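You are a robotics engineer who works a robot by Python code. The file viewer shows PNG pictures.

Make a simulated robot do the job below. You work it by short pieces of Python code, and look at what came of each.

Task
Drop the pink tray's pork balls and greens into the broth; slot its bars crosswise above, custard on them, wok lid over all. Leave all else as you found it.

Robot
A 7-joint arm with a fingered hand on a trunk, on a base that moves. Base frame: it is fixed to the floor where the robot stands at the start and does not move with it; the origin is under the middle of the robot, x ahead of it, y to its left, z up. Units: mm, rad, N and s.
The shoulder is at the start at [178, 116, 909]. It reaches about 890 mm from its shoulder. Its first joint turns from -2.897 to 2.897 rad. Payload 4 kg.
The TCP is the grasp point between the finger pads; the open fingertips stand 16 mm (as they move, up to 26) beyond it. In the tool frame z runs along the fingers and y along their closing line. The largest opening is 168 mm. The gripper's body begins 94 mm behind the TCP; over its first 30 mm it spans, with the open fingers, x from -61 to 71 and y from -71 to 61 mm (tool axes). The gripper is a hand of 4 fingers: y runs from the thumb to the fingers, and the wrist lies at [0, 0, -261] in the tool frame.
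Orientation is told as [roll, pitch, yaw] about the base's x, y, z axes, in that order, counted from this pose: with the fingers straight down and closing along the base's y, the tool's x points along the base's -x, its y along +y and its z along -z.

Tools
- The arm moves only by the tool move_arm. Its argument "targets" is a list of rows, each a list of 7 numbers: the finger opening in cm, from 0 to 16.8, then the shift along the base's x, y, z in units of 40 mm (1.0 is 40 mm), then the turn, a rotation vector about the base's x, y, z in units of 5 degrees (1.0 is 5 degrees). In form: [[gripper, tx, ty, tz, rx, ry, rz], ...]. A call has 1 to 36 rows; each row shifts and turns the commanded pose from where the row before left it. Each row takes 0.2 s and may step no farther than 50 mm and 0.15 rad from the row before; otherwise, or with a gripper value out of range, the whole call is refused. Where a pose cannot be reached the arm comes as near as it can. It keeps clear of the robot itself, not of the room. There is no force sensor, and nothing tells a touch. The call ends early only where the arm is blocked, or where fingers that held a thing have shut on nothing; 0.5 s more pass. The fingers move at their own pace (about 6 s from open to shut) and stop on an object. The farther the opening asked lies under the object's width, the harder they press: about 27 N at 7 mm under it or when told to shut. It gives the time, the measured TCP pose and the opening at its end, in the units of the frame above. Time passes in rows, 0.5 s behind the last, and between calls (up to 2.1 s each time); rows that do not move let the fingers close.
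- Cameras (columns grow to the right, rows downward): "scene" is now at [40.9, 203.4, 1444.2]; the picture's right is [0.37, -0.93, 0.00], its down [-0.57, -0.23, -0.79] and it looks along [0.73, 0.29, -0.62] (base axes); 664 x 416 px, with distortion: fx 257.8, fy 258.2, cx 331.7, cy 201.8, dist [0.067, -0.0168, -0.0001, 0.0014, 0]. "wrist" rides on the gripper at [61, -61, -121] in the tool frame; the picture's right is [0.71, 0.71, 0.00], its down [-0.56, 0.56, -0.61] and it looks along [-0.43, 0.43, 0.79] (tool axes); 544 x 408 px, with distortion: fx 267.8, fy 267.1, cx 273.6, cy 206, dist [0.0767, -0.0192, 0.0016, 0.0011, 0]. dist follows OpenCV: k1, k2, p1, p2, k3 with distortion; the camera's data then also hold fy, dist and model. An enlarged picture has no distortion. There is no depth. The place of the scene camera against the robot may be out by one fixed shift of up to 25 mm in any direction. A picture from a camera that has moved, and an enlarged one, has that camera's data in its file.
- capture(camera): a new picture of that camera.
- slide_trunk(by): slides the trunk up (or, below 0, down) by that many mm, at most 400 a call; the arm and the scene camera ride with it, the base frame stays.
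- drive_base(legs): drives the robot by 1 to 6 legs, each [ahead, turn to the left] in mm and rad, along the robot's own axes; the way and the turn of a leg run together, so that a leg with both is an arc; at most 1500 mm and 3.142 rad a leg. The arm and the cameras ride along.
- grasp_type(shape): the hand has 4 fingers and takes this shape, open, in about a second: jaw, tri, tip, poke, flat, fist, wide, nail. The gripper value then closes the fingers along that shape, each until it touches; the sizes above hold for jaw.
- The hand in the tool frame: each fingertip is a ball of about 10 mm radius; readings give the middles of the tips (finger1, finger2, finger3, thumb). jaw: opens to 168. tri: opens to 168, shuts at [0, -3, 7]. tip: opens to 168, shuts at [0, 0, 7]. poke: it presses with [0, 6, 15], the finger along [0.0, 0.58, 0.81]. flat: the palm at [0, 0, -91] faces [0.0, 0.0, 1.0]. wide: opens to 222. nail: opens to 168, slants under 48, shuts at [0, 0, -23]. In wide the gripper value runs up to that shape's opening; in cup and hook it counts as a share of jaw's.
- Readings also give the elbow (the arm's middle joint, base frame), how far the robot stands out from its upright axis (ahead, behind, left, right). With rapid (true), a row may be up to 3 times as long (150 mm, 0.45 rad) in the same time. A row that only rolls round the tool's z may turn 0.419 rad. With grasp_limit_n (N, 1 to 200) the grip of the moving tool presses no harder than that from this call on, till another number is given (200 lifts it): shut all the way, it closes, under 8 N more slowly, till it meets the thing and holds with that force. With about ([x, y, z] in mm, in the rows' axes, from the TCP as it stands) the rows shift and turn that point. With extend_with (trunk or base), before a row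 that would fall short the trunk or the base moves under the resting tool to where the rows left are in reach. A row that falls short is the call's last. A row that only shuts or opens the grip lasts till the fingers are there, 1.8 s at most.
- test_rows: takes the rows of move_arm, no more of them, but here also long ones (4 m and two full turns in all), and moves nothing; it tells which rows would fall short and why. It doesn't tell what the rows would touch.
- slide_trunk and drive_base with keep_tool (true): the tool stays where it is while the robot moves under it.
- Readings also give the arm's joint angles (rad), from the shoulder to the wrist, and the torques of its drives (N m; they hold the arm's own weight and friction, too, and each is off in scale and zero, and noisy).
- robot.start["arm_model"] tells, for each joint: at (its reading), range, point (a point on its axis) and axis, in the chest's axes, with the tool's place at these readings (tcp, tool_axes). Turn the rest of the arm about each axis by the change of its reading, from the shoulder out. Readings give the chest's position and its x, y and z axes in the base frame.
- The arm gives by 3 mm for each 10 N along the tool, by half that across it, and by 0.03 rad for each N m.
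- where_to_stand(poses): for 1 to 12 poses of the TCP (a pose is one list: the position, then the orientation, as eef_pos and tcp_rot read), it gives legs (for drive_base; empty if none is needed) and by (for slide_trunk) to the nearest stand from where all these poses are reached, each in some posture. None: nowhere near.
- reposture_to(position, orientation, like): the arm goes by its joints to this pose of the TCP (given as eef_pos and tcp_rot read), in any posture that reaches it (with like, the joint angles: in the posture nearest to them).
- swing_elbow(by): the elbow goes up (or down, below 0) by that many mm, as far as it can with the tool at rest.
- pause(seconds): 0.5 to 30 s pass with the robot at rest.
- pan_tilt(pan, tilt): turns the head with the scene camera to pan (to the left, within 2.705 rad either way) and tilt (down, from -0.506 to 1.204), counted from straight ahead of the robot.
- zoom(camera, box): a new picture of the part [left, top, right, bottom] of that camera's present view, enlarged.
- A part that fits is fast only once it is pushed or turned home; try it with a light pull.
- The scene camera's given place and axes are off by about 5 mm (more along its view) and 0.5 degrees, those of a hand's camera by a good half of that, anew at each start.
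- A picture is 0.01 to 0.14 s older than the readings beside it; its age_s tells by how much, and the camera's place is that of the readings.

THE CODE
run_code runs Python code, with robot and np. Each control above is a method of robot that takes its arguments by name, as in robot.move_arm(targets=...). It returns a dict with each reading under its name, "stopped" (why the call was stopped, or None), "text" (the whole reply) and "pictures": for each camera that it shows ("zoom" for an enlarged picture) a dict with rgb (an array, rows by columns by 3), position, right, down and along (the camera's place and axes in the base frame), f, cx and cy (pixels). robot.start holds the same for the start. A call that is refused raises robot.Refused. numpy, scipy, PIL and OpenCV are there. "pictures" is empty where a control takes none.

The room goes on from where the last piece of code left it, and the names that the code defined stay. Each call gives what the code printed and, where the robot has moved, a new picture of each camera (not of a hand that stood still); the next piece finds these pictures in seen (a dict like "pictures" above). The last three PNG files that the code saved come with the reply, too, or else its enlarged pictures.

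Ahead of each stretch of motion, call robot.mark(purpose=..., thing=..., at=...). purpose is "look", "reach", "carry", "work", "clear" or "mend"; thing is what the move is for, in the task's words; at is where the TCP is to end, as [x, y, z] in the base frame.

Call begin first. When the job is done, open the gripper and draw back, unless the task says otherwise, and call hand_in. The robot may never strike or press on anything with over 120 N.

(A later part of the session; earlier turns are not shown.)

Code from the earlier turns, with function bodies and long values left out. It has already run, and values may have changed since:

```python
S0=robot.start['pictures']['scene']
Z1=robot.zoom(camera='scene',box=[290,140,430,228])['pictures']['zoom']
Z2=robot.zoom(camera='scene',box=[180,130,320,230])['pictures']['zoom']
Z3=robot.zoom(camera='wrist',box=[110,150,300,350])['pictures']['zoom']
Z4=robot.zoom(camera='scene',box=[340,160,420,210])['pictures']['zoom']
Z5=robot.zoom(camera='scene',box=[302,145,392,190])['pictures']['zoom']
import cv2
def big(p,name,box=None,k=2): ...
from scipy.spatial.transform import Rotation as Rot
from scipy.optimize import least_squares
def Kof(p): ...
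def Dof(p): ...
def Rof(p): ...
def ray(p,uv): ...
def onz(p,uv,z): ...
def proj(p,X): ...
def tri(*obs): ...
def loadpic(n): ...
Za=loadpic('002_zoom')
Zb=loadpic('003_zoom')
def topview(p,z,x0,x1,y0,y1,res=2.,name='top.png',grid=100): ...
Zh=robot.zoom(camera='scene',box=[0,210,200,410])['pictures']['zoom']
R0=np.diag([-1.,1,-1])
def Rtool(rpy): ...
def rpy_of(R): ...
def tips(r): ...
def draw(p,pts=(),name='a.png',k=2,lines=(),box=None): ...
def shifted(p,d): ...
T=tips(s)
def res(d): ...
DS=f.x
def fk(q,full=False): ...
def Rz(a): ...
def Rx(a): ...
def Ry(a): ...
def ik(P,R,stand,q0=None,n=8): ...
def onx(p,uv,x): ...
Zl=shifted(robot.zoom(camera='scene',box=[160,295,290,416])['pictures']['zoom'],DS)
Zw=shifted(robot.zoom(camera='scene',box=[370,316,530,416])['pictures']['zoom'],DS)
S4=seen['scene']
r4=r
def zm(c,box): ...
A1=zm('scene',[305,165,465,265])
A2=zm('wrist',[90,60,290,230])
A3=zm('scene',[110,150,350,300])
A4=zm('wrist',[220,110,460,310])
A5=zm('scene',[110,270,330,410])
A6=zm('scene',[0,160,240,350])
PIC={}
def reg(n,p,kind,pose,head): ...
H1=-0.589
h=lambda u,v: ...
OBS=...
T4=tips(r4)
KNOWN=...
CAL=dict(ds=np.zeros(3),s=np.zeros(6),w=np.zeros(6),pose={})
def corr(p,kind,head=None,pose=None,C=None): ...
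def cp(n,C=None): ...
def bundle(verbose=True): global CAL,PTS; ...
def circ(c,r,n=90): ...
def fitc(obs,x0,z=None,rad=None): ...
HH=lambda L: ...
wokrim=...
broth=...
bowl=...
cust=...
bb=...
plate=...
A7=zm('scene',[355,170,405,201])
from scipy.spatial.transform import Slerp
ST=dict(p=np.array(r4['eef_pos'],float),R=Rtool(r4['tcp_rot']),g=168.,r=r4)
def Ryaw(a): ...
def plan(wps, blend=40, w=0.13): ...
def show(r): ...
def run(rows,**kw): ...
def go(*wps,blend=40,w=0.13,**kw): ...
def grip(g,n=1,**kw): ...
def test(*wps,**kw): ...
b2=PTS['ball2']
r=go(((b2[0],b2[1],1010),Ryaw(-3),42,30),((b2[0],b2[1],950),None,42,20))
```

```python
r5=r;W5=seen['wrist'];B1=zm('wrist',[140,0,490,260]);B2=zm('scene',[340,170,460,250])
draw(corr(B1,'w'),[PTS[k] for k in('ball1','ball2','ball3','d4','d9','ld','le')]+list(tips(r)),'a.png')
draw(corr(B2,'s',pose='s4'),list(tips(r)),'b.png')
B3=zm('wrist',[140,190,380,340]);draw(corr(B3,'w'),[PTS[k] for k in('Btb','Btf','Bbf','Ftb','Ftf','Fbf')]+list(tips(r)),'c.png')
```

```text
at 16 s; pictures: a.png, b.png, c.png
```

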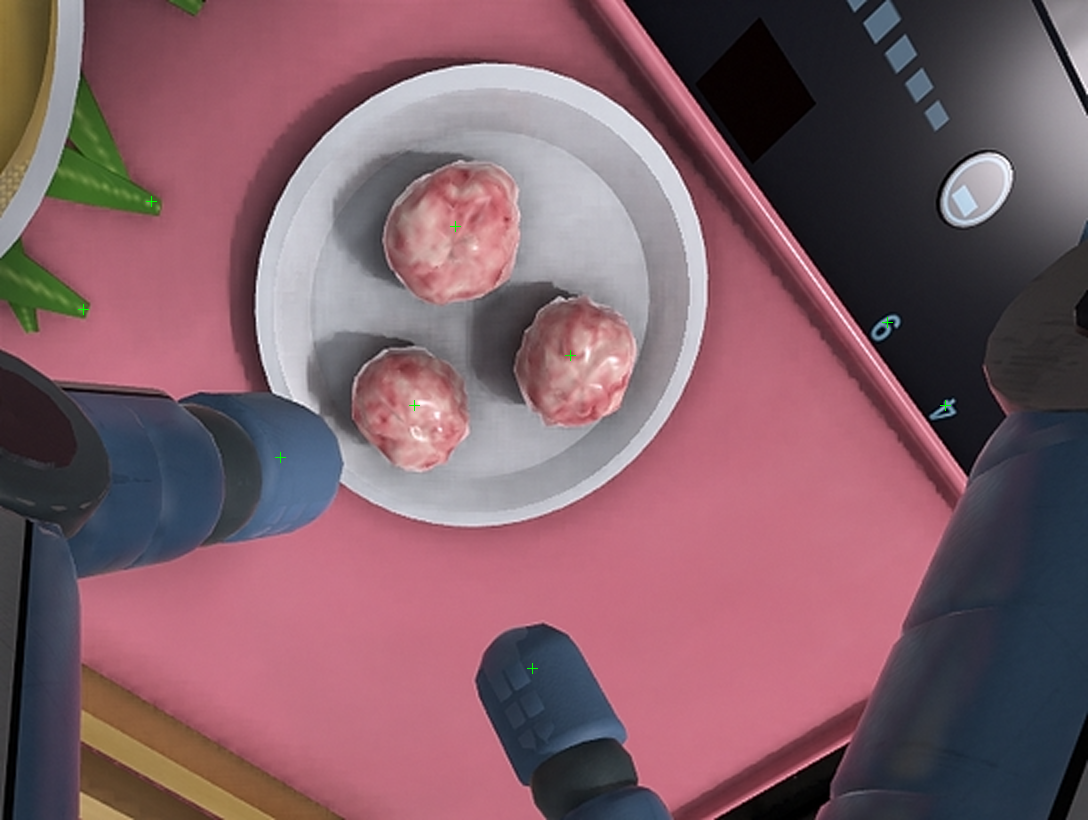

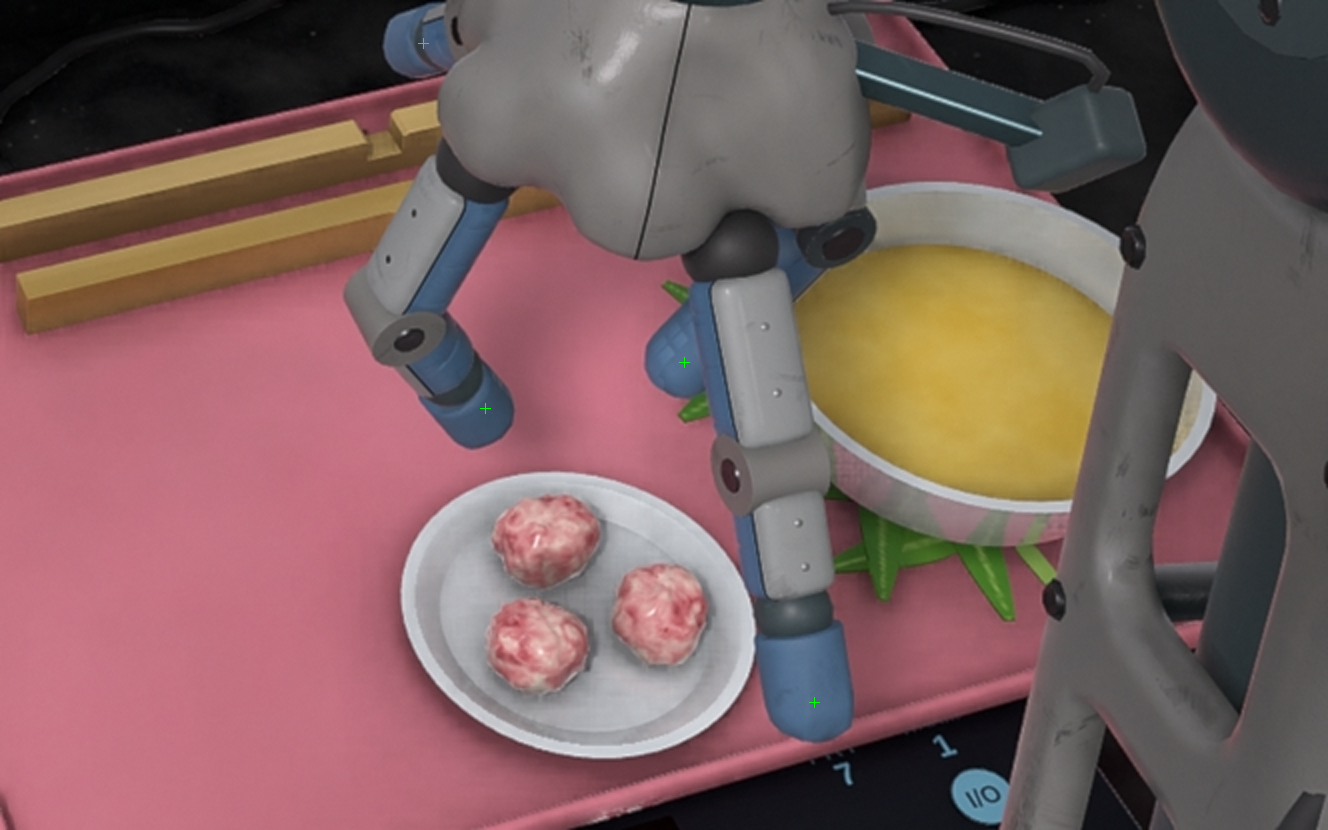

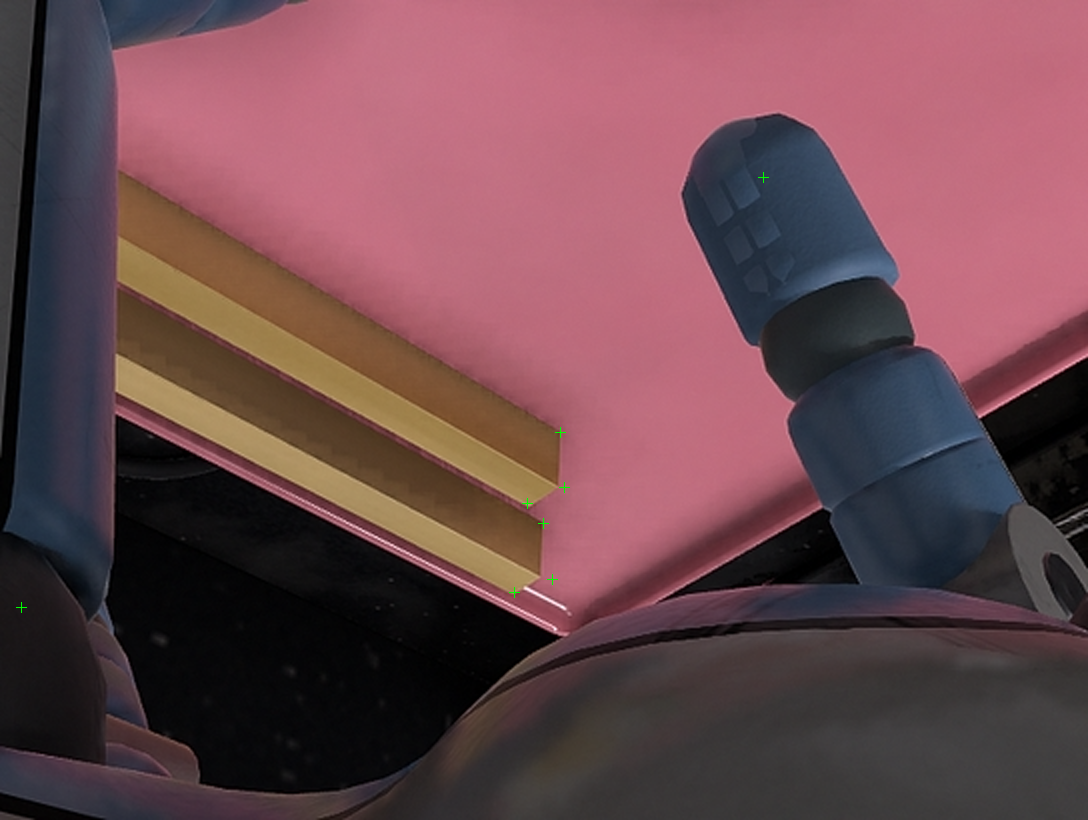

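```python
reg('B1',B1,'w','w5',H1);reg('B3',B3,'w','w5',H1);reg('B2',B2,'s','s4',H1)
for k,uv in dict(ball1=(575,361),ball2=(410,409),ball3=(452,232),d4=(943,410),d9=(885,328),ld=(159,208),le=(87,310)).items(): OBS[k].append(('B1',h(*uv)))
for k,uv in dict(Fbf=(561,434),Ftf=(559,487),Ftb=(527,506),Btf=(541,577),Btb=(511,593),Bbf=(543,524)).items(): OBS[k].append(('B3',h(*uv)))
T5=tips(r5);KNOWN+=[('B1',h(285,459),T5[3]),('B3',h(755,182),T5[1]),('B2',h(475,410),T5[1]),('B2',h(683,358),T5[3]),('B2',h(810,698),T5[0])]
bundle(False)
for k in ('ball1','ball2','ball3','Fbf','Ftf','Ftb','Bbf','Btf','Btb','stem','le','bit1'):print(k,PTS[k])
b2=PTS['ball2']
r=go(((b2[0]+.5,b2[1],b2[2]+5),None,42,18))
```

```text
ds [ -5.339  -1.581 -14.983] s [ 3.182 -0.41  -4.328 -0.003  0.01   0.   ] w [ 0.092  1.723  3.961 -0.001  0.001  0.001] cost 28.17245989160702
ball1 [ 716.324 -315.297  872.239]
ball2 [ 750.191 -335.889  872.608]
ball3 [ 715.157 -355.031  871.338]
Fbf [ 891.735 -221.34   857.726]
Ftf [ 891.589 -221.153  874.627]
Ftb [ 904.256 -221.634  873.778]
Bbf [ 926.127 -198.672  857.586]
Btf [ 925.802 -198.121  874.318]
Btb [ 938.516 -198.906  873.602]
stem [ 690.902 -481.437  856.54 ]
le [ 788.878 -405.993  857.371]
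bit1 [761.894  76.138 886.271]
t 18.0 stop None pos [748.4, -335.4, 879.5] err [-2.3  0.5  1.9] roterr [ 0.23 -0.07 -0.27] open 41.7 
 tips [[124.1, -0.4, -12.8], [-0.4, 28.0, 5.8], [-123.7, 0.7, -13.6], [-0.3, -29.7, 5.9]] 
 q [-0.188, -0.133, 0.333, 2.079, -0.005, 0.731, -1.782] tq [0.16, -0.36, -7.38, -4.44, 0.04, -0.7, -0.05] chest [220.8, -149.5, 1093.7]
at 18 s; pictures: scene, wrist
```

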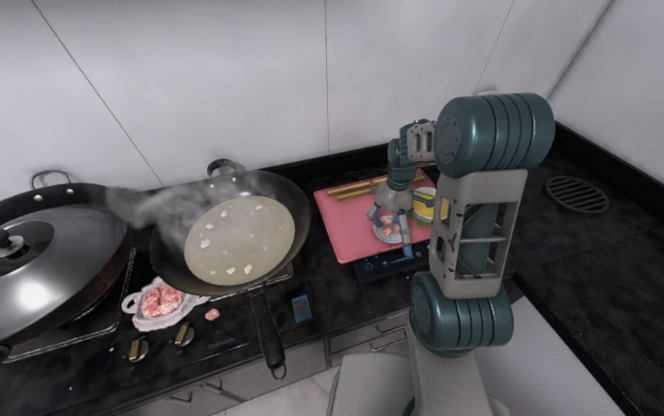

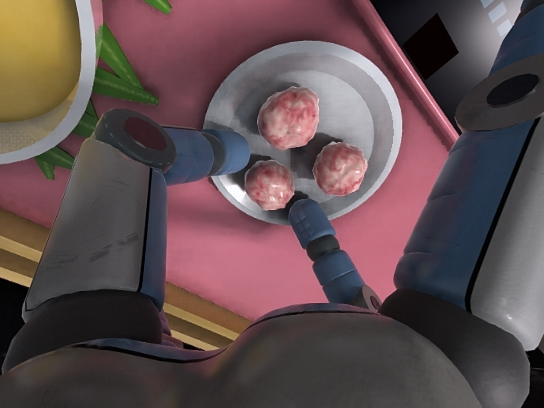

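```python
C1=zm('wrist',[170,20,440,260]);C2=zm('scene',[355,200,435,250])
draw(corr(C1,'w'),[PTS[k] for k in('ball1','ball2','ball3')]+list(tips(r)),'a.png',lines=[circ(plate[0],plate[0][3])])
draw(corr(C2,'s',pose='s4'),[PTS[k] for k in('ball1','ball2','ball3')]+list(tips(r)),'b.png',lines=[circ(plate[0],plate[0][3])])
```

```text
at 21 s; pictures: a.png, b.png
```

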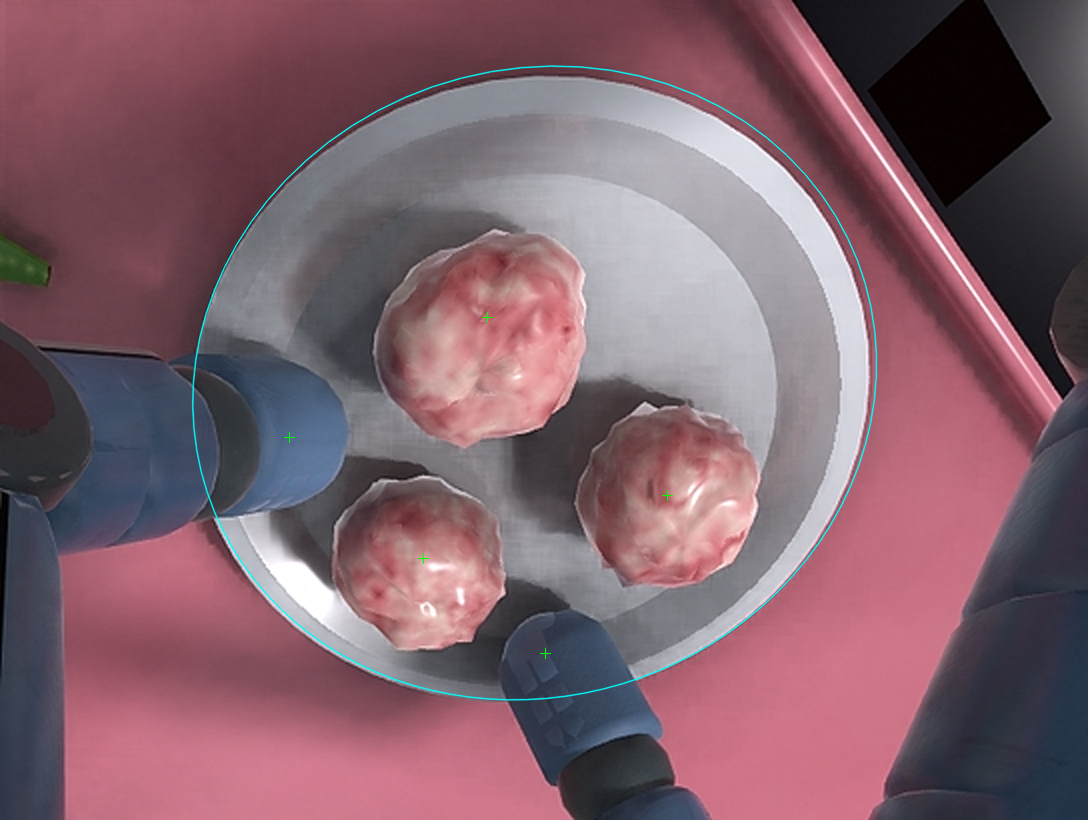

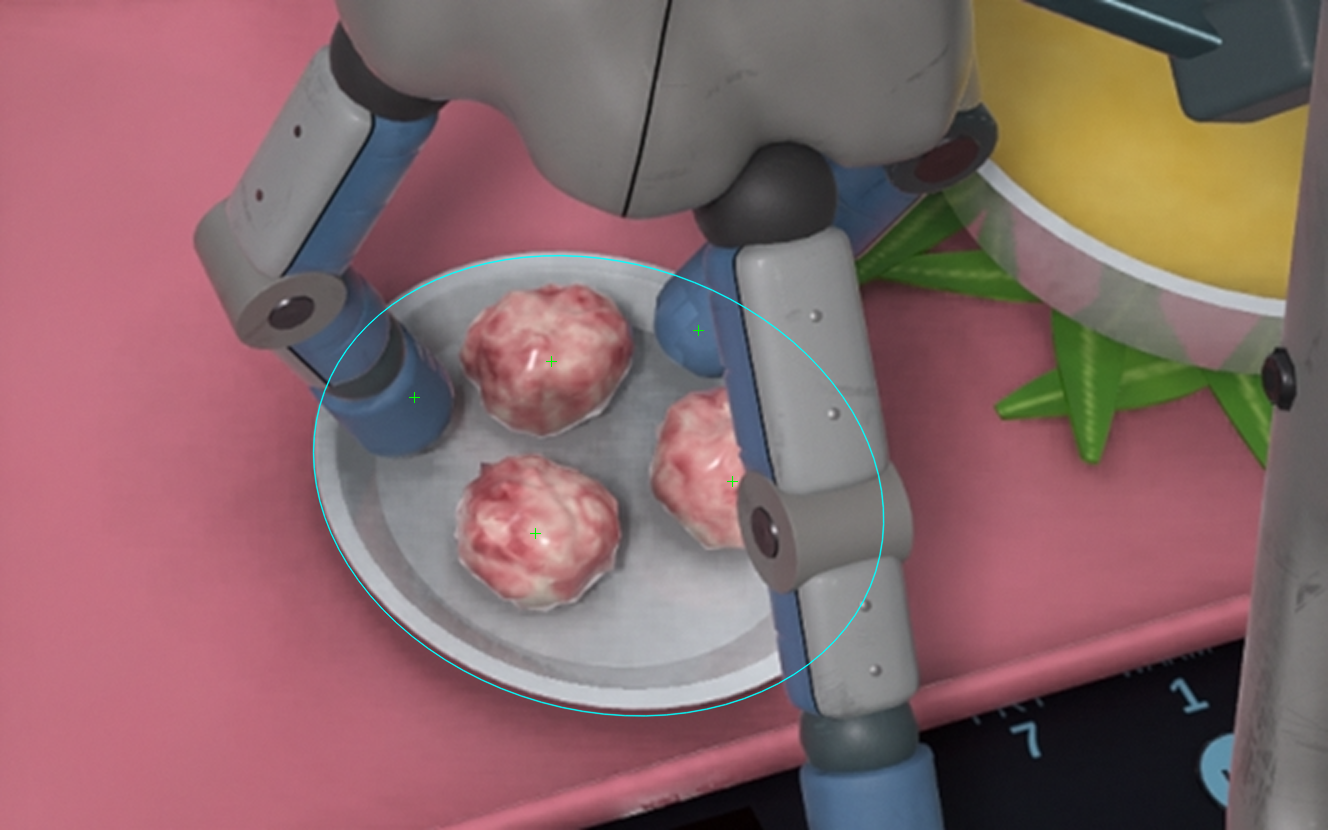

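```python
r=run([[3.4,0.02,0,0.03,0,0,0],[0,0,0,0,0,0,0],[0,0,0,0,0,0,0]],grasp_limit_n=5)
if r['opening']>15 and r['opening']<33:
    robot.mark(purpose="carry", thing="pork ball", at=[790,40,915])
    r=go(((ST['p'][0],ST['p'][1],930),None,None,15))
```

```text
t 22.8 stop None pos [749.0, -335.9, 879.2] err [-2.5 -0.   0.4] roterr [ 0.23 -0.07 -0.27] open 27.9 
 tips [[114.1, -0.4, -3.9], [0.0, 20.9, 6.4], [-114.3, -0.1, -3.5], [0.1, -22.3, 5.6]] 
 q [-0.188, -0.133, 0.333, 2.077, -0.005, 0.731, -1.782] tq [0.43, 0.04, -8.11, -5.04, -0.06, 0.07, -0.04] chest [221.2, -149.6, 1093.5]
t 24.5 stop None pos [750.7, -336.2, 930.4] err [-0.8 -0.3  0.4] roterr [ 0.23 -0.07 -0.27] open 25.6 
 tips [[114.9, -0.6, -6.2], [-0.2, 20.8, 7.2], [-116.1, 0.2, -5.5], [-0.5, -23.7, 6.7]] 
 q [-0.225, -0.079, 0.22, 2.023, -0.005, 0.899, -1.799] tq [0.43, 0.21, -7.72, -6.04, 0.03, 0.17, -0.04] chest [220.9, -149.3, 1093.1]
at 24 s; pictures: scene, wrist
```

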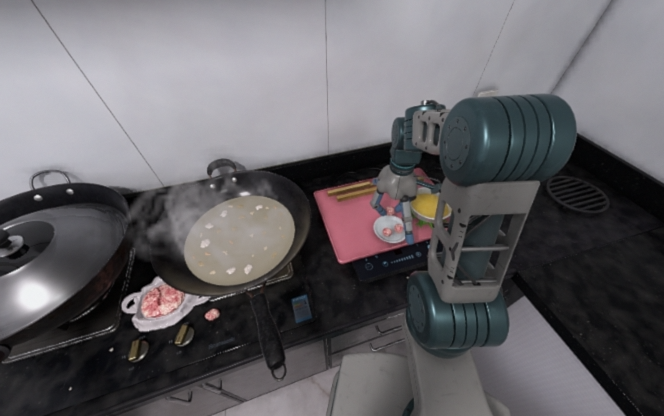

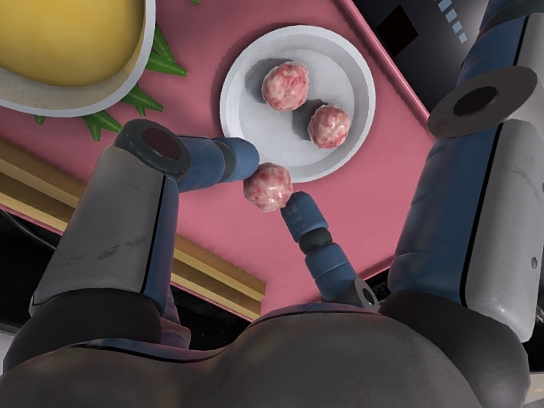

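```python
robot.mark(purpose="carry", thing="pork ball", at=[843,66,918])
r=go(((775,-240,1005),None,None,35),((843,55,1005),Ryaw(20),None,38),((843,66,918),None,None,22),blend=60)
D1=zm('scene',[150,150,330,290]);big(D1,'a.png')
robot.mark(purpose="clear", thing="pork ball", at=[843,66,918])
r=grip(39,2,grasp_limit_n=20)
b3=PTS['ball3']
robot.mark(purpose="reach", thing="pork ball", at=[715,-355,881])
r=go(((838,50,1005),None,None,30),((745,-260,1005),Ryaw(52),None,40),((b3[0]+1,b3[1],935),Ryaw(55),None,30),((b3[0]+1,b3[1],915),None,None,15),blend=50)
C1=zm('wrist',[170,20,440,260]);draw(corr(C1,'w'),[PTS[k] for k in('ball1','ball3')]+list(tips(r)),'b.png',lines=[circ(plate[0],plate[0][3])])
```

```text
t 28.3 stop None pos [841.7, 66.7, 917.3] err [-1.3  0.7 -0.7] roterr [0.11 0.04 0.05] open 25.8 
 tips [[114.9, -0.6, -6.2], [-0.2, 20.8, 7.2], [-110.9, 0.0, -1.6], [0.6, -22.6, 5.7]] 
 q [-0.778, -0.302, 0.667, 1.375, -0.005, 1.1, -1.426] tq [0.45, -0.18, -12.26, -6.14, 0.02, -0.06, -0.01] chest [220.9, -149.2, 1093.1]
t 29.8 stop None pos [841.7, 66.7, 917.7] err [-1.3  0.7 -0.3] roterr [ 0.14  0.11 -0.06] open 38.8 
 tips [[122.9, -0.2, -11.6], [0.0, 29.1, 7.4], [-123.2, 0.9, -12.6], [-0.1, -29.2, 5.9]] 
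 q [-0.778, -0.302, 0.665, 1.377, -0.005, 1.1, -1.426] tq [0.36, 0.07, -12.0, -6.34, 0.03, 0.06, -0.02] chest [220.9, -149.2, 1093.1]
t 34.2 stop None pos [714.0, -355.8, 914.7] err [-2.2 -0.8 -0.3] roterr [0.27 0.09 0.06] open 38.8 
 tips [[124.1, 0.4, -12.0], [0.0, 29.1, 7.4], [-124.8, 0.1, -11.9], [-0.1, -29.2, 5.9]] 
 q [0.021, -0.36, 0.187, 2.135, -0.005, 0.824, -2.78] tq [0.83, -0.13, -7.68, -5.42, 0.12, -0.16, -0.06] chest [220.9, -149.2, 1092.8]
at 34 s; pictures: scene, wrist, a.png, b.png
```

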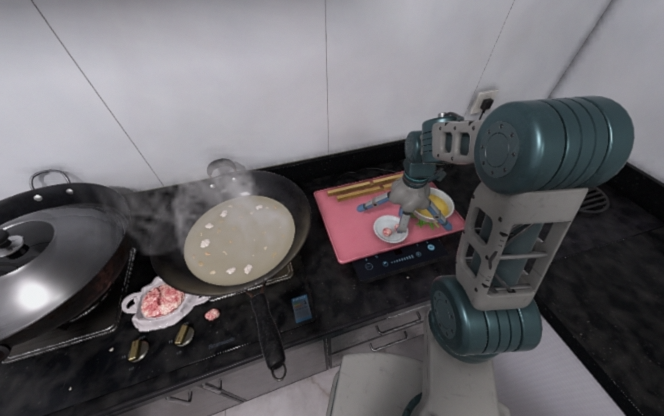

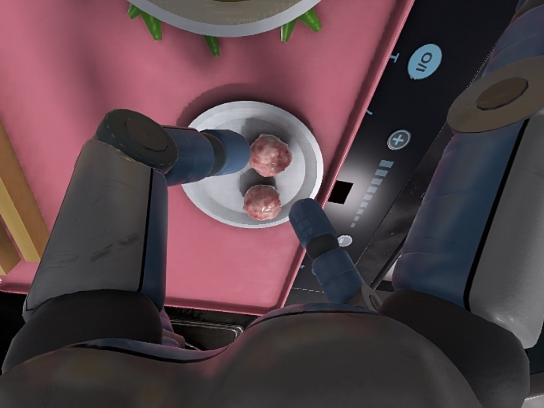

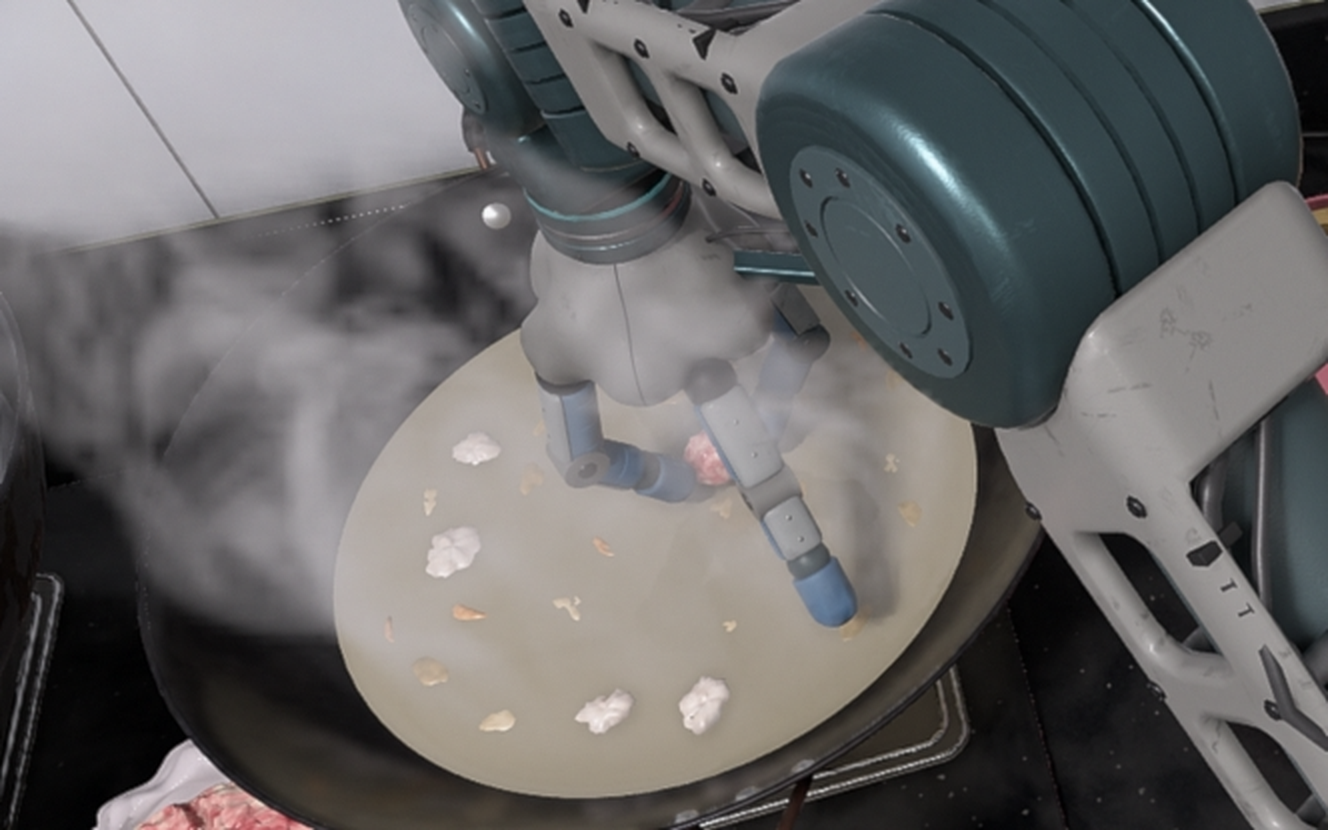

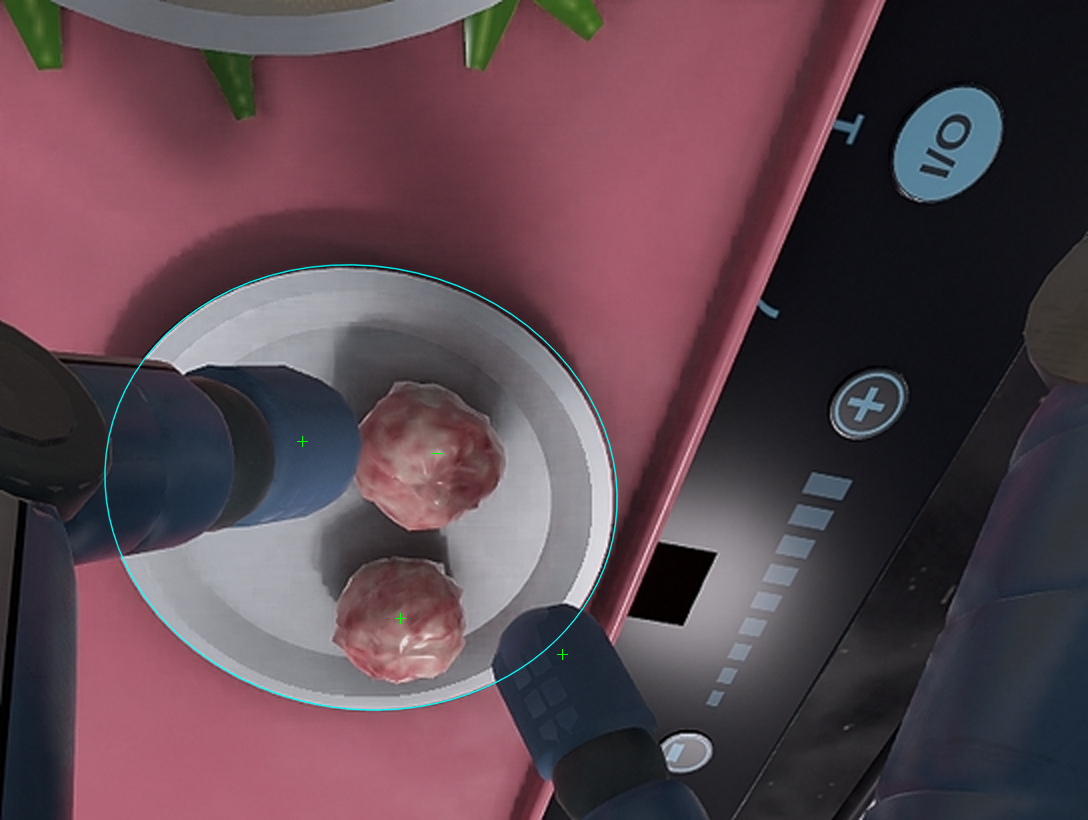

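```python
reg('C1a',C1,'w','w6',H1)
for k,uv in dict(io=(947,144),plus=(867,403),ld=(244,118),le=(49,69),ball1=(400,620),ball3=(428,456)).items(): OBS[k].append(('C1a',h(*uv)))
r=go(((b3[0]+2,b3[1]+.8,880.5),None,None,14))
r=grip(0,2,grasp_limit_n=6)
assert 18<r['opening']<34
robot.mark(purpose="carry", thing="pork ball", at=[828,110,918])
r=go(((b3[0]+2,b3[1]+1,935),None,None,18),((755,-240,1005),None,None,35),((826,95,1005),Ryaw(30),None,38),((828,110,918),None,None,22),blend=45)
D1=zm('wrist',[130,60,430,285]);big(D1,'a.png')
assert r['opening']>15
robot.mark(purpose="clear", thing="pork ball", at=[828,110,918])
r=grip(39,2,grasp_limit_n=20)
b1=PTS['ball1']
robot.mark(purpose="reach", thing="pork ball", at=[716,-315,881])
r=go(((824,90,1005),None,None,30),((740,-250,1005),Ryaw(-42),None,40),((b1[0]+1,b1[1]-1,935),Ryaw(-45),None,30),((b1[0]+1,b1[1]-1,915),None,None,15),blend=50)
C1=zm('wrist',[170,20,440,260]);draw(corr(C1,'w'),[PTS[k] for k in('ball1',)]+list(tips(r)),'b.png',lines=[circ(plate[0],plate[0][3])])
```

```text
t 35.4 stop None pos [716.3, -353.8, 881.0] err [-0.9  0.4  0.5] roterr [0.27 0.09 0.06] open 38.8 
 tips [[124.1, 0.4, -12.0], [0.0, 29.1, 7.4], [-124.8, 0.1, -11.9], [-0.1, -29.2, 5.9]] 
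 q [0.019, -0.365, 0.274, 2.161, -0.003, 0.71, -2.775] tq [0.92, -0.11, -7.97, -4.82, 0.1, -0.13, -0.05] chest [220.8, -149.3, 1092.8]
t 37.1 stop None pos [716.3, -354.0, 881.3] err [-0.9  0.2  0.8] roterr [ 0.21 -0.    0.06] open 24.1 
 tips [[109.3, -0.7, -0.6], [0.5, 20.5, 5.9], [-110.3, -0.8, -2.2], [-0.7, -21.3, 6.5]] 
 q [0.019, -0.365, 0.272, 2.161, -0.003, 0.71, -2.775] tq [0.36, -0.02, -7.87, -5.06, 0.06, 0.0, -0.03] chest [220.8, -149.3, 1092.8]
t 42.0 stop None pos [828.2, 109.5, 917.9] err [ 0.2 -0.5 -0.1] roterr [ 0.16 -0.04  0.14] open 24.1 
 tips [[98.2, 0.5, 4.4], [0.5, 20.5, 5.9], [-97.4, -0.1, 4.6], [-0.7, -21.3, 6.5]] 
 q [-0.82, -0.337, 0.698, 1.323, -0.003, 1.119, -1.525] tq [0.7, -0.16, -12.39, -6.09, 0.01, -0.09, -0.03] chest [220.8, -149.2, 1093.4]
t 43.5 stop None pos [828.4, 109.9, 917.4] err [ 0.4 -0.1 -0.6] roterr [ 0.16 -0.04  0.14] open 39.9 
 tips [[123.2, 0.5, -12.0], [0.0, 29.1, 6.7], [-123.7, 0.5, -12.8], [-0.1, -28.7, 5.6]] 
 q [-0.822, -0.337, 0.7, 1.321, -0.003, 1.119, -1.525] tq [0.28, 0.04, -12.2, -6.27, 0.06, 0.05, -0.04] chest [220.9, -149.2, 1093.4]
t 48.3 stop None pos [716.2, -315.8, 914.6] err [-1.1  0.5 -0.4] roterr [ 0.16 -0.16  0.02] open 40.4 
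 tips [[123.3, -0.1, -12.1], [0.0, 29.1, 6.7], [-123.7, 0.5, -12.8], [-0.1, -28.7, 5.6]] 
 q [-0.316, 0.03, 0.124, 2.217, -0.005, 0.799, -1.084] tq [0.1, -0.12, -6.75, -5.05, 0.13, -0.06, 0.02] chest [220.8, -149.3, 1093.1]
at 48 s; pictures: scene, wrist, a.png, b.png
```

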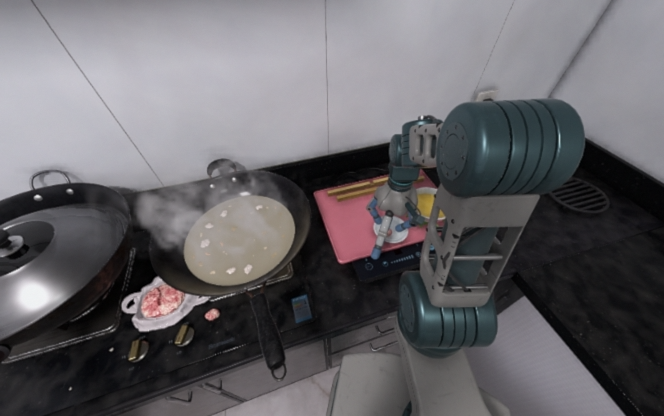

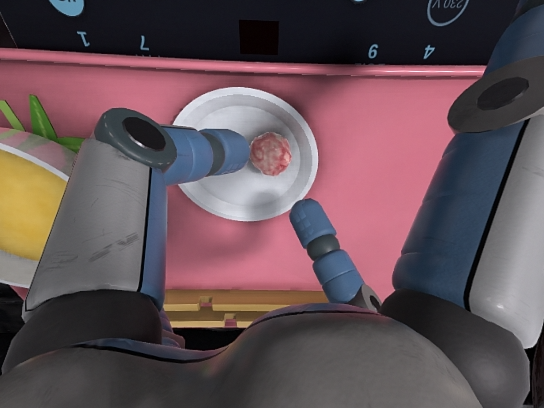

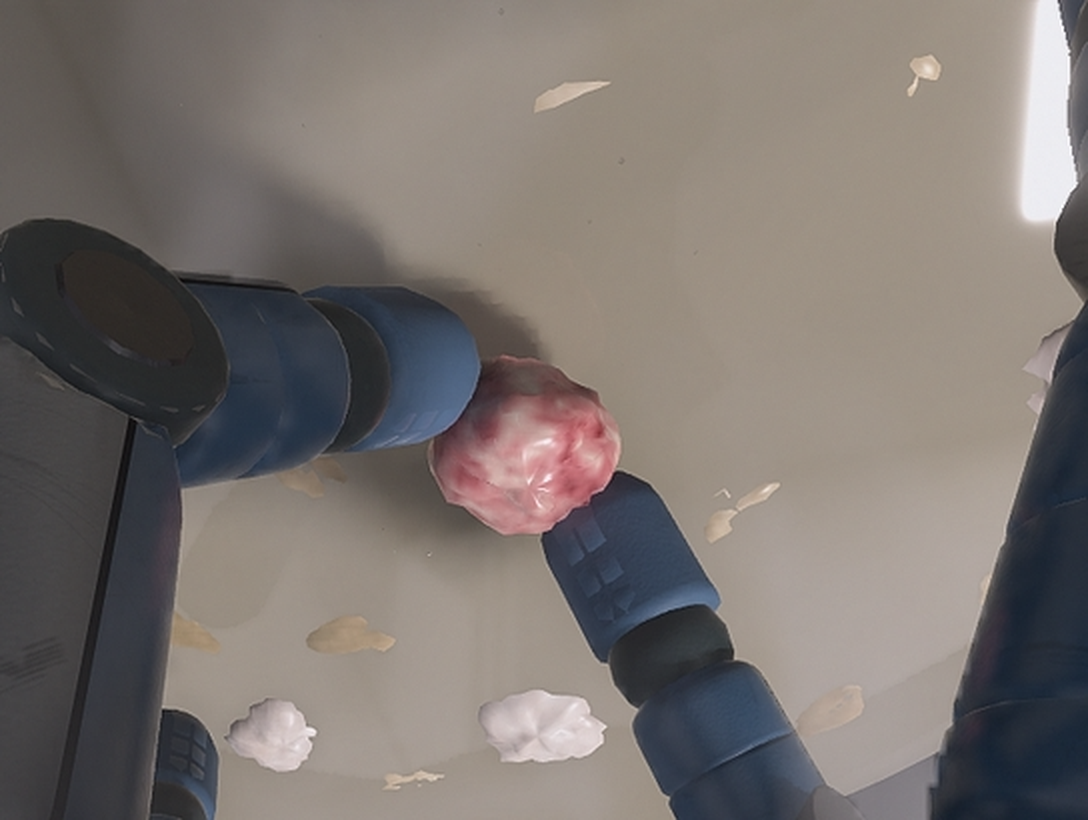

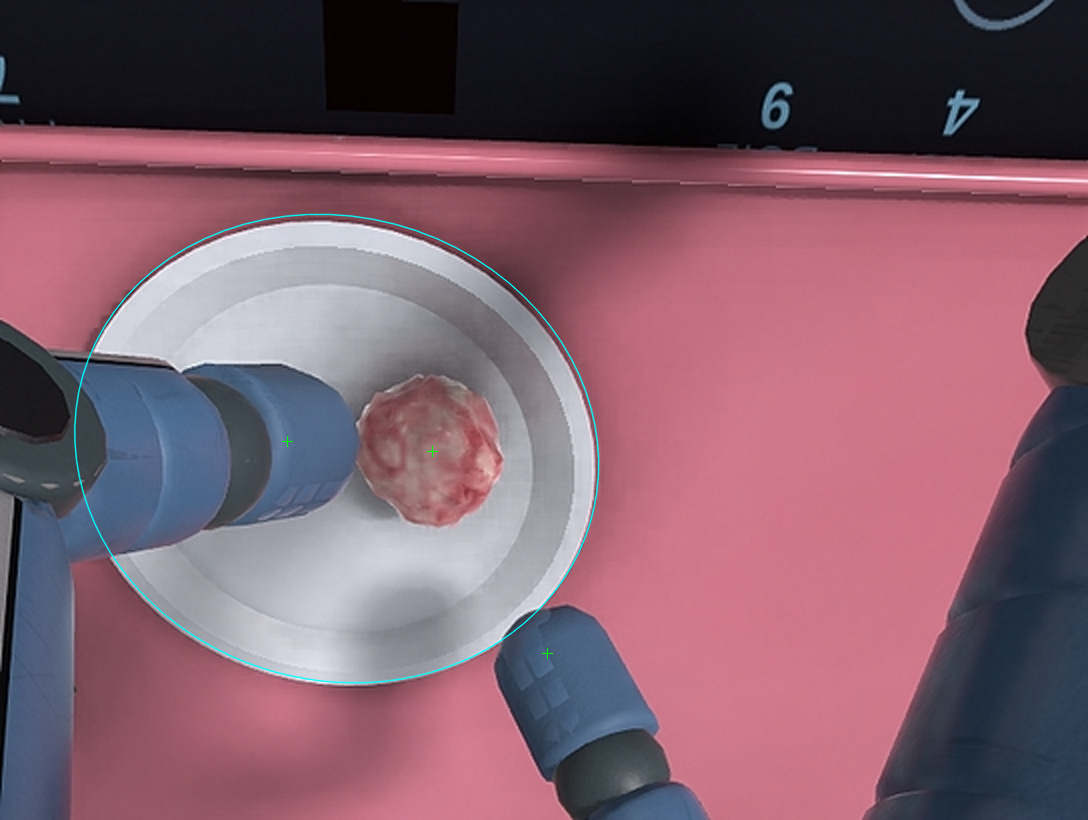

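```python
reg('C1b',C1,'w','w7',H1)
for k,uv in dict(d9=(777,106),d4=(961,110),ball1=(429,450)).items(): OBS[k].append(('C1b',h(*uv)))
C3=zm('wrist',[170,270,270,345]);reg('C3',C3,'w','w7',H1);big(C3,'a.png')
r=go(((b1[0]+.5,b1[1]-1,880.5),None,None,14))
r=grip(0,2,grasp_limit_n=6)
assert 18<r['opening']<34
robot.mark(purpose="carry", thing="pork ball", at=[860,105,918])
r=go(((b1[0]+.5,b1[1]-1,935),None,None,18),((755,-240,1005),None,None,35),((855,92,1005),Ryaw(0),None,38),((860,105,918),None,None,22),blend=45)
assert r['opening']>15
robot.mark(purpose="clear", thing="pork ball", at=[860,105,918])
r=grip(45,2,grasp_limit_n=20)
D2=robot.capture(camera='wrist')['pictures']['wrist'];big(D2,'b.png')
r=go(((855,92,1010),None,168,30),((820,-60,1025),None,168,38),blend=50)
```

```text
t 49.8 stop None pos [715.6, -317.0, 882.0] err [-1.2 -0.7  1.5] roterr [ 0.2  -0.2  -0.03] open 40.6 
 tips [[123.3, -0.1, -12.1], [0.2, 27.9, 6.2], [-123.7, 0.5, -12.8], [-0.1, -28.7, 5.6]] 
 q [-0.312, 0.026, 0.209, 2.25, -0.005, 0.679, -1.084] tq [0.25, -0.07, -6.28, -4.24, -0.15, 0.06, -0.07] chest [220.7, -149.3, 1093.1]
t 51.3 stop None pos [715.3, -315.6, 880.2] err [-1.5  0.7 -0.3] roterr [ 0.12 -0.12 -0.09] open 25.4 
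 tips [[111.8, -0.2, -2.8], [0.1, 21.8, 7.2], [-114.3, 0.8, -3.3], [0.3, -21.4, 5.2]] 
 q [-0.312, 0.024, 0.213, 2.25, -0.003, 0.675, -1.086] tq [0.46, 0.03, -7.2, -5.0, 0.04, 0.07, -0.04] chest [220.8, -149.3, 1093.0]
t 56.0 stop None pos [857.7, 105.4, 920.3] err [-2.3  0.4  2.3] roterr [ 0.17 -0.06 -0.29] open 25.6 
 tips [[110.7, 0.2, -1.9], [-0.1, 20.4, 7.3], [-109.7, 0.1, -2.1], [0.3, -21.4, 5.2]] 
 q [-0.878, -0.223, 0.787, 1.162, -0.005, 1.189, -1.051] tq [0.92, -0.14, -13.2, -6.14, -0.02, -0.06, -0.01] chest [220.8, -149.2, 1093.5]
t 57.3 stop None pos [857.9, 105.7, 919.9] err [-2.1  0.7  1.9] roterr [ 0.17 -0.06 -0.29] open 45.3 
 tips [[123.6, 0.4, -11.7], [-0.6, 32.2, 6.7], [-123.6, 0.7, -12.0], [-0.5, -32.3, 5.4]] 
 q [-0.878, -0.223, 0.789, 1.161, -0.005, 1.189, -1.051] tq [0.42, 0.12, -12.95, -6.54, 0.04, 0.07, -0.04] chest [220.9, -149.2, 1093.5]
t 60.7 stop None pos [819.7, -61.2, 1023.8] err [-0.3 -1.2 -1.2] roterr [ 0.29 -0.17 -0.29] open 167.4 
 tips [[123.6, 0.4, -11.7], [-0.2, 93.3, 6.7], [-124.3, -0.5, -12.6], [0.3, -93.3, 6.4]] 
 q [-0.668, -0.192, 0.305, 1.557, -0.014, 1.276, -1.283] tq [0.07, -0.33, -9.15, -6.78, 0.09, 0.15, -0.07] chest [220.8, -149.2, 1093.4]
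at 61 s; pictures: scene, wrist, a.png, b.png
```

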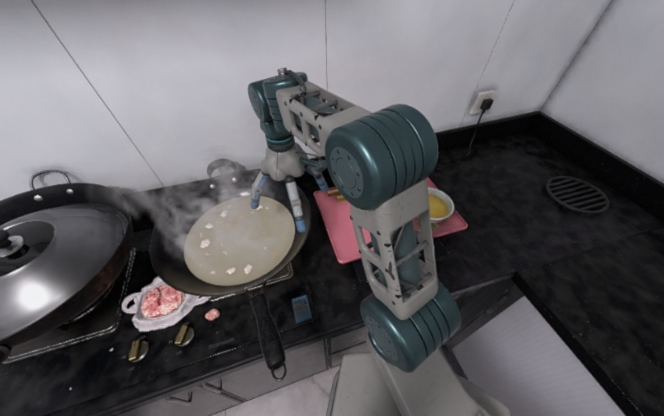

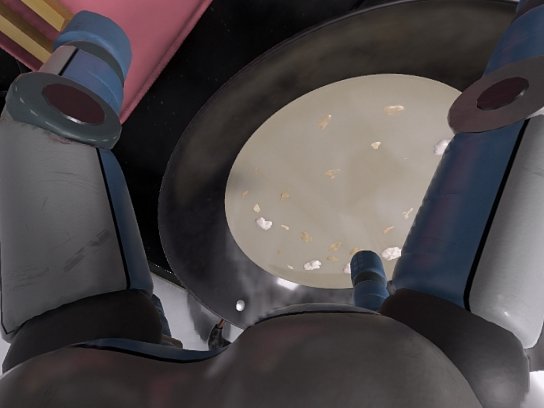

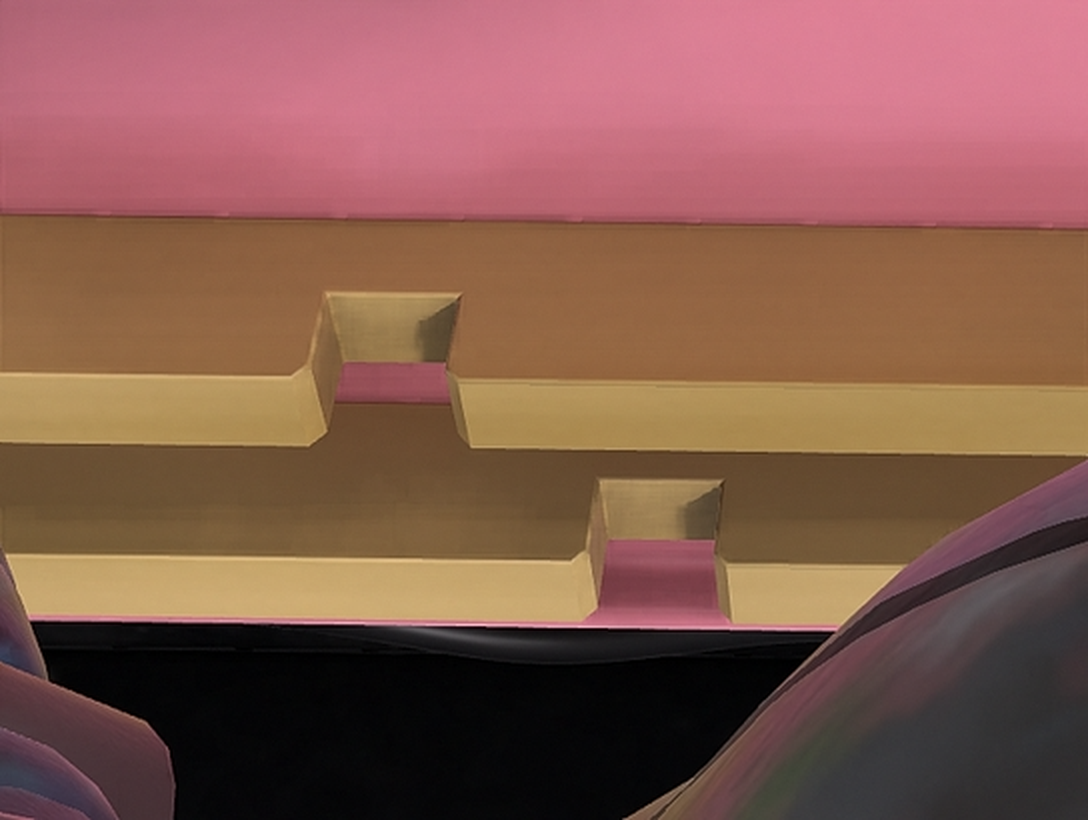

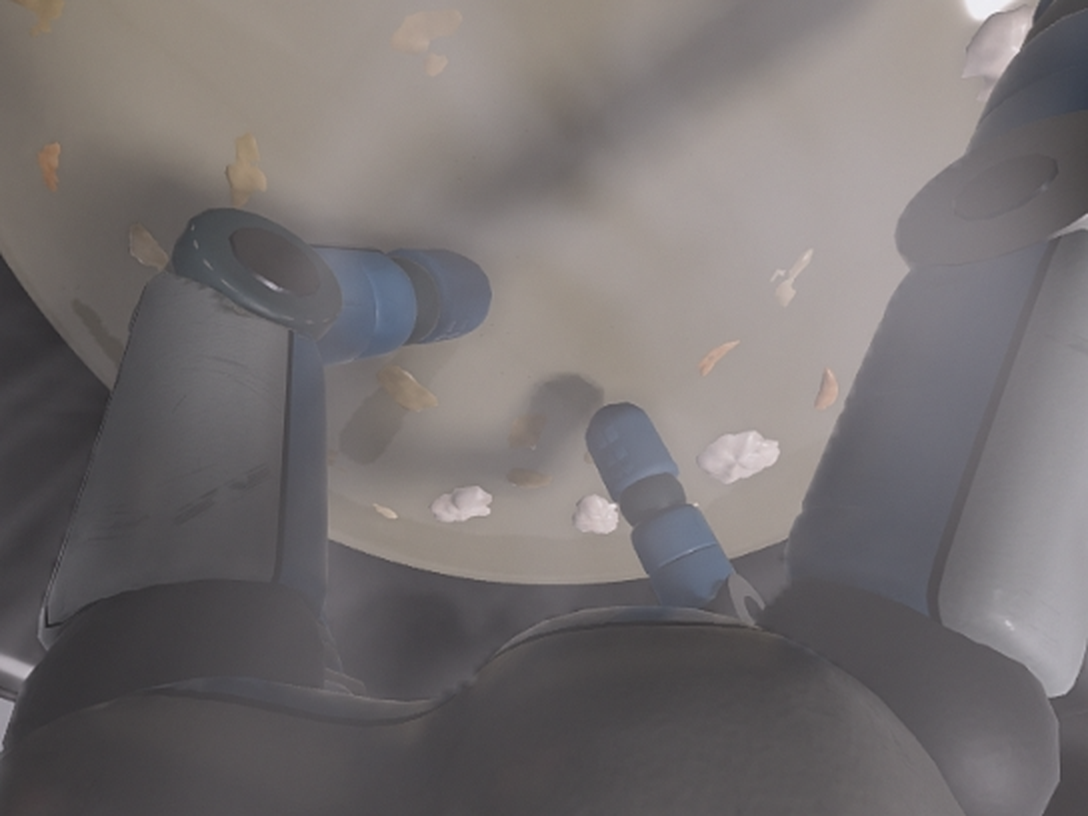

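```python
E1=zm('wrist',[130,0,530,340]);reg('E1',E1,'w','w8',H1);reg('A7',A7,'s','s4',H1);reg('D2',D2,'w','w9',H1)
OBS['FnbL']=[('C3',h(463,294)),('A7',h(679,545)),('Z5',h(709,447))]
OBS['FnbR']=[('C3',h(325,292)),('A7',h(769,523)),('Z5',h(747,440))]
OBS['BnbL']=[('C3',h(725,480)),('A7',h(413,416)),('Z5',h(589,414))]
OBS['BnbR']=[('C3',h(598,478)),('A7',h(503,395)),('Z5',h(626,407))]
OBS['FntRb']=[('C3',h(311,446)),('A7',h(751,410))];OBS['FntLb']=[('C3',h(471,448)),('A7',h(640,437))]
OBS['BntRb']=[('C3',h(585,620)),('A7',h(486,283))];OBS['BntLb']=[('C3',h(731,622)),('A7',h(377,310))]
OBS['bit5'].append(('D2',h(717,357)));OBS['bit7'].append(('D2',h(827,390)));OBS['bit8'].append(('D2',h(50,165)));OBS['bit3'].append(('D2',h(147,247)))
bundle(False)
for k in ('FnbL','FnbR','BnbL','BnbR','FntRb','FntLb','BntRb','BntLb','Fbf','Ftf','Ftb','Bbf','Btf','Btb','bit5','bit7','bit3','rivR','rivL','io','speck'):print(k,PTS[k])
print('bar base',onx(cp('C3'),h(394,219),888),onx(cp('C3'),h(460,379),888),onx(cp('C3'),h(291,375),888))
for n,uv in dict(FL=(815,180),BL=(722,757)).items():print(n,onz(cp('A2'),h(*uv),862))
for n,uv in dict(tFR=(603,213),tBR=(425,74)).items(): print(n,onz(cp('Z1'),uv,862))
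draw(cp('E1'),[PTS[k] for k in PTS if k[:3] in('bit','riv')],lines=[circ(x[0],x[0][3]) for x in (wokrim,broth)],name='a.png')
E2=zm('scene',[400,130,664,330]);draw(corr(E2,'s',pose='s4'),lines=[circ((620,-690,800),68),circ((620,-690,800),103)],name='b.png')
```

```text
ds [ -5.812  -1.509 -14.682] s [ 3.704 -0.385 -4.759 -0.004  0.011 -0.   ] w [-0.093  0.676  3.51   0.002 -0.001  0.001] cost 168.97474317990088
FnbL [ 885.54  -377.794  867.235]
FnbR [ 886.402 -391.37   866.039]
BnbL [ 919.437 -355.311  866.783]
BnbR [ 920.032 -368.574  865.884]
FntRb [ 897.281 -392.664  876.144]
FntLb [ 898.068 -377.141  875.773]
BntRb [ 931.028 -370.123  875.838]
BntLb [ 931.722 -354.745  875.483]
Fbf [ 891.245 -220.676  858.685]
Ftf [ 891.098 -220.517  875.552]
Ftb [ 903.759 -220.982  874.73 ]
Bbf [ 925.581 -197.976  858.638]
Btf [ 925.257 -197.451  875.345]
Btb [ 937.962 -198.221  874.648]
bit5 [818.675 128.757 902.399]
bit7 [808.681 191.948 886.523]
bit3 [916.965  10.043 890.369]
rivR [1036.747   89.663  932.445]
rivL [1026.963  155.723  933.23 ]
io [ 637.168 -420.2    853.949]
speck [672.161 434.076 809.412]
bar base [ 888.    -386.799  856.907] [ 888.    -377.058  874.673] [ 888.    -393.27   874.227]
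FL [ 673.918 -150.458  862.   ]
BL [ 955.566 -157.71   862.   ]
tFR [ 666.939 -563.927  862.   ]
tBR [ 948.134 -572.06   862.   ]
at 61 s; pictures: a.png, b.png
```

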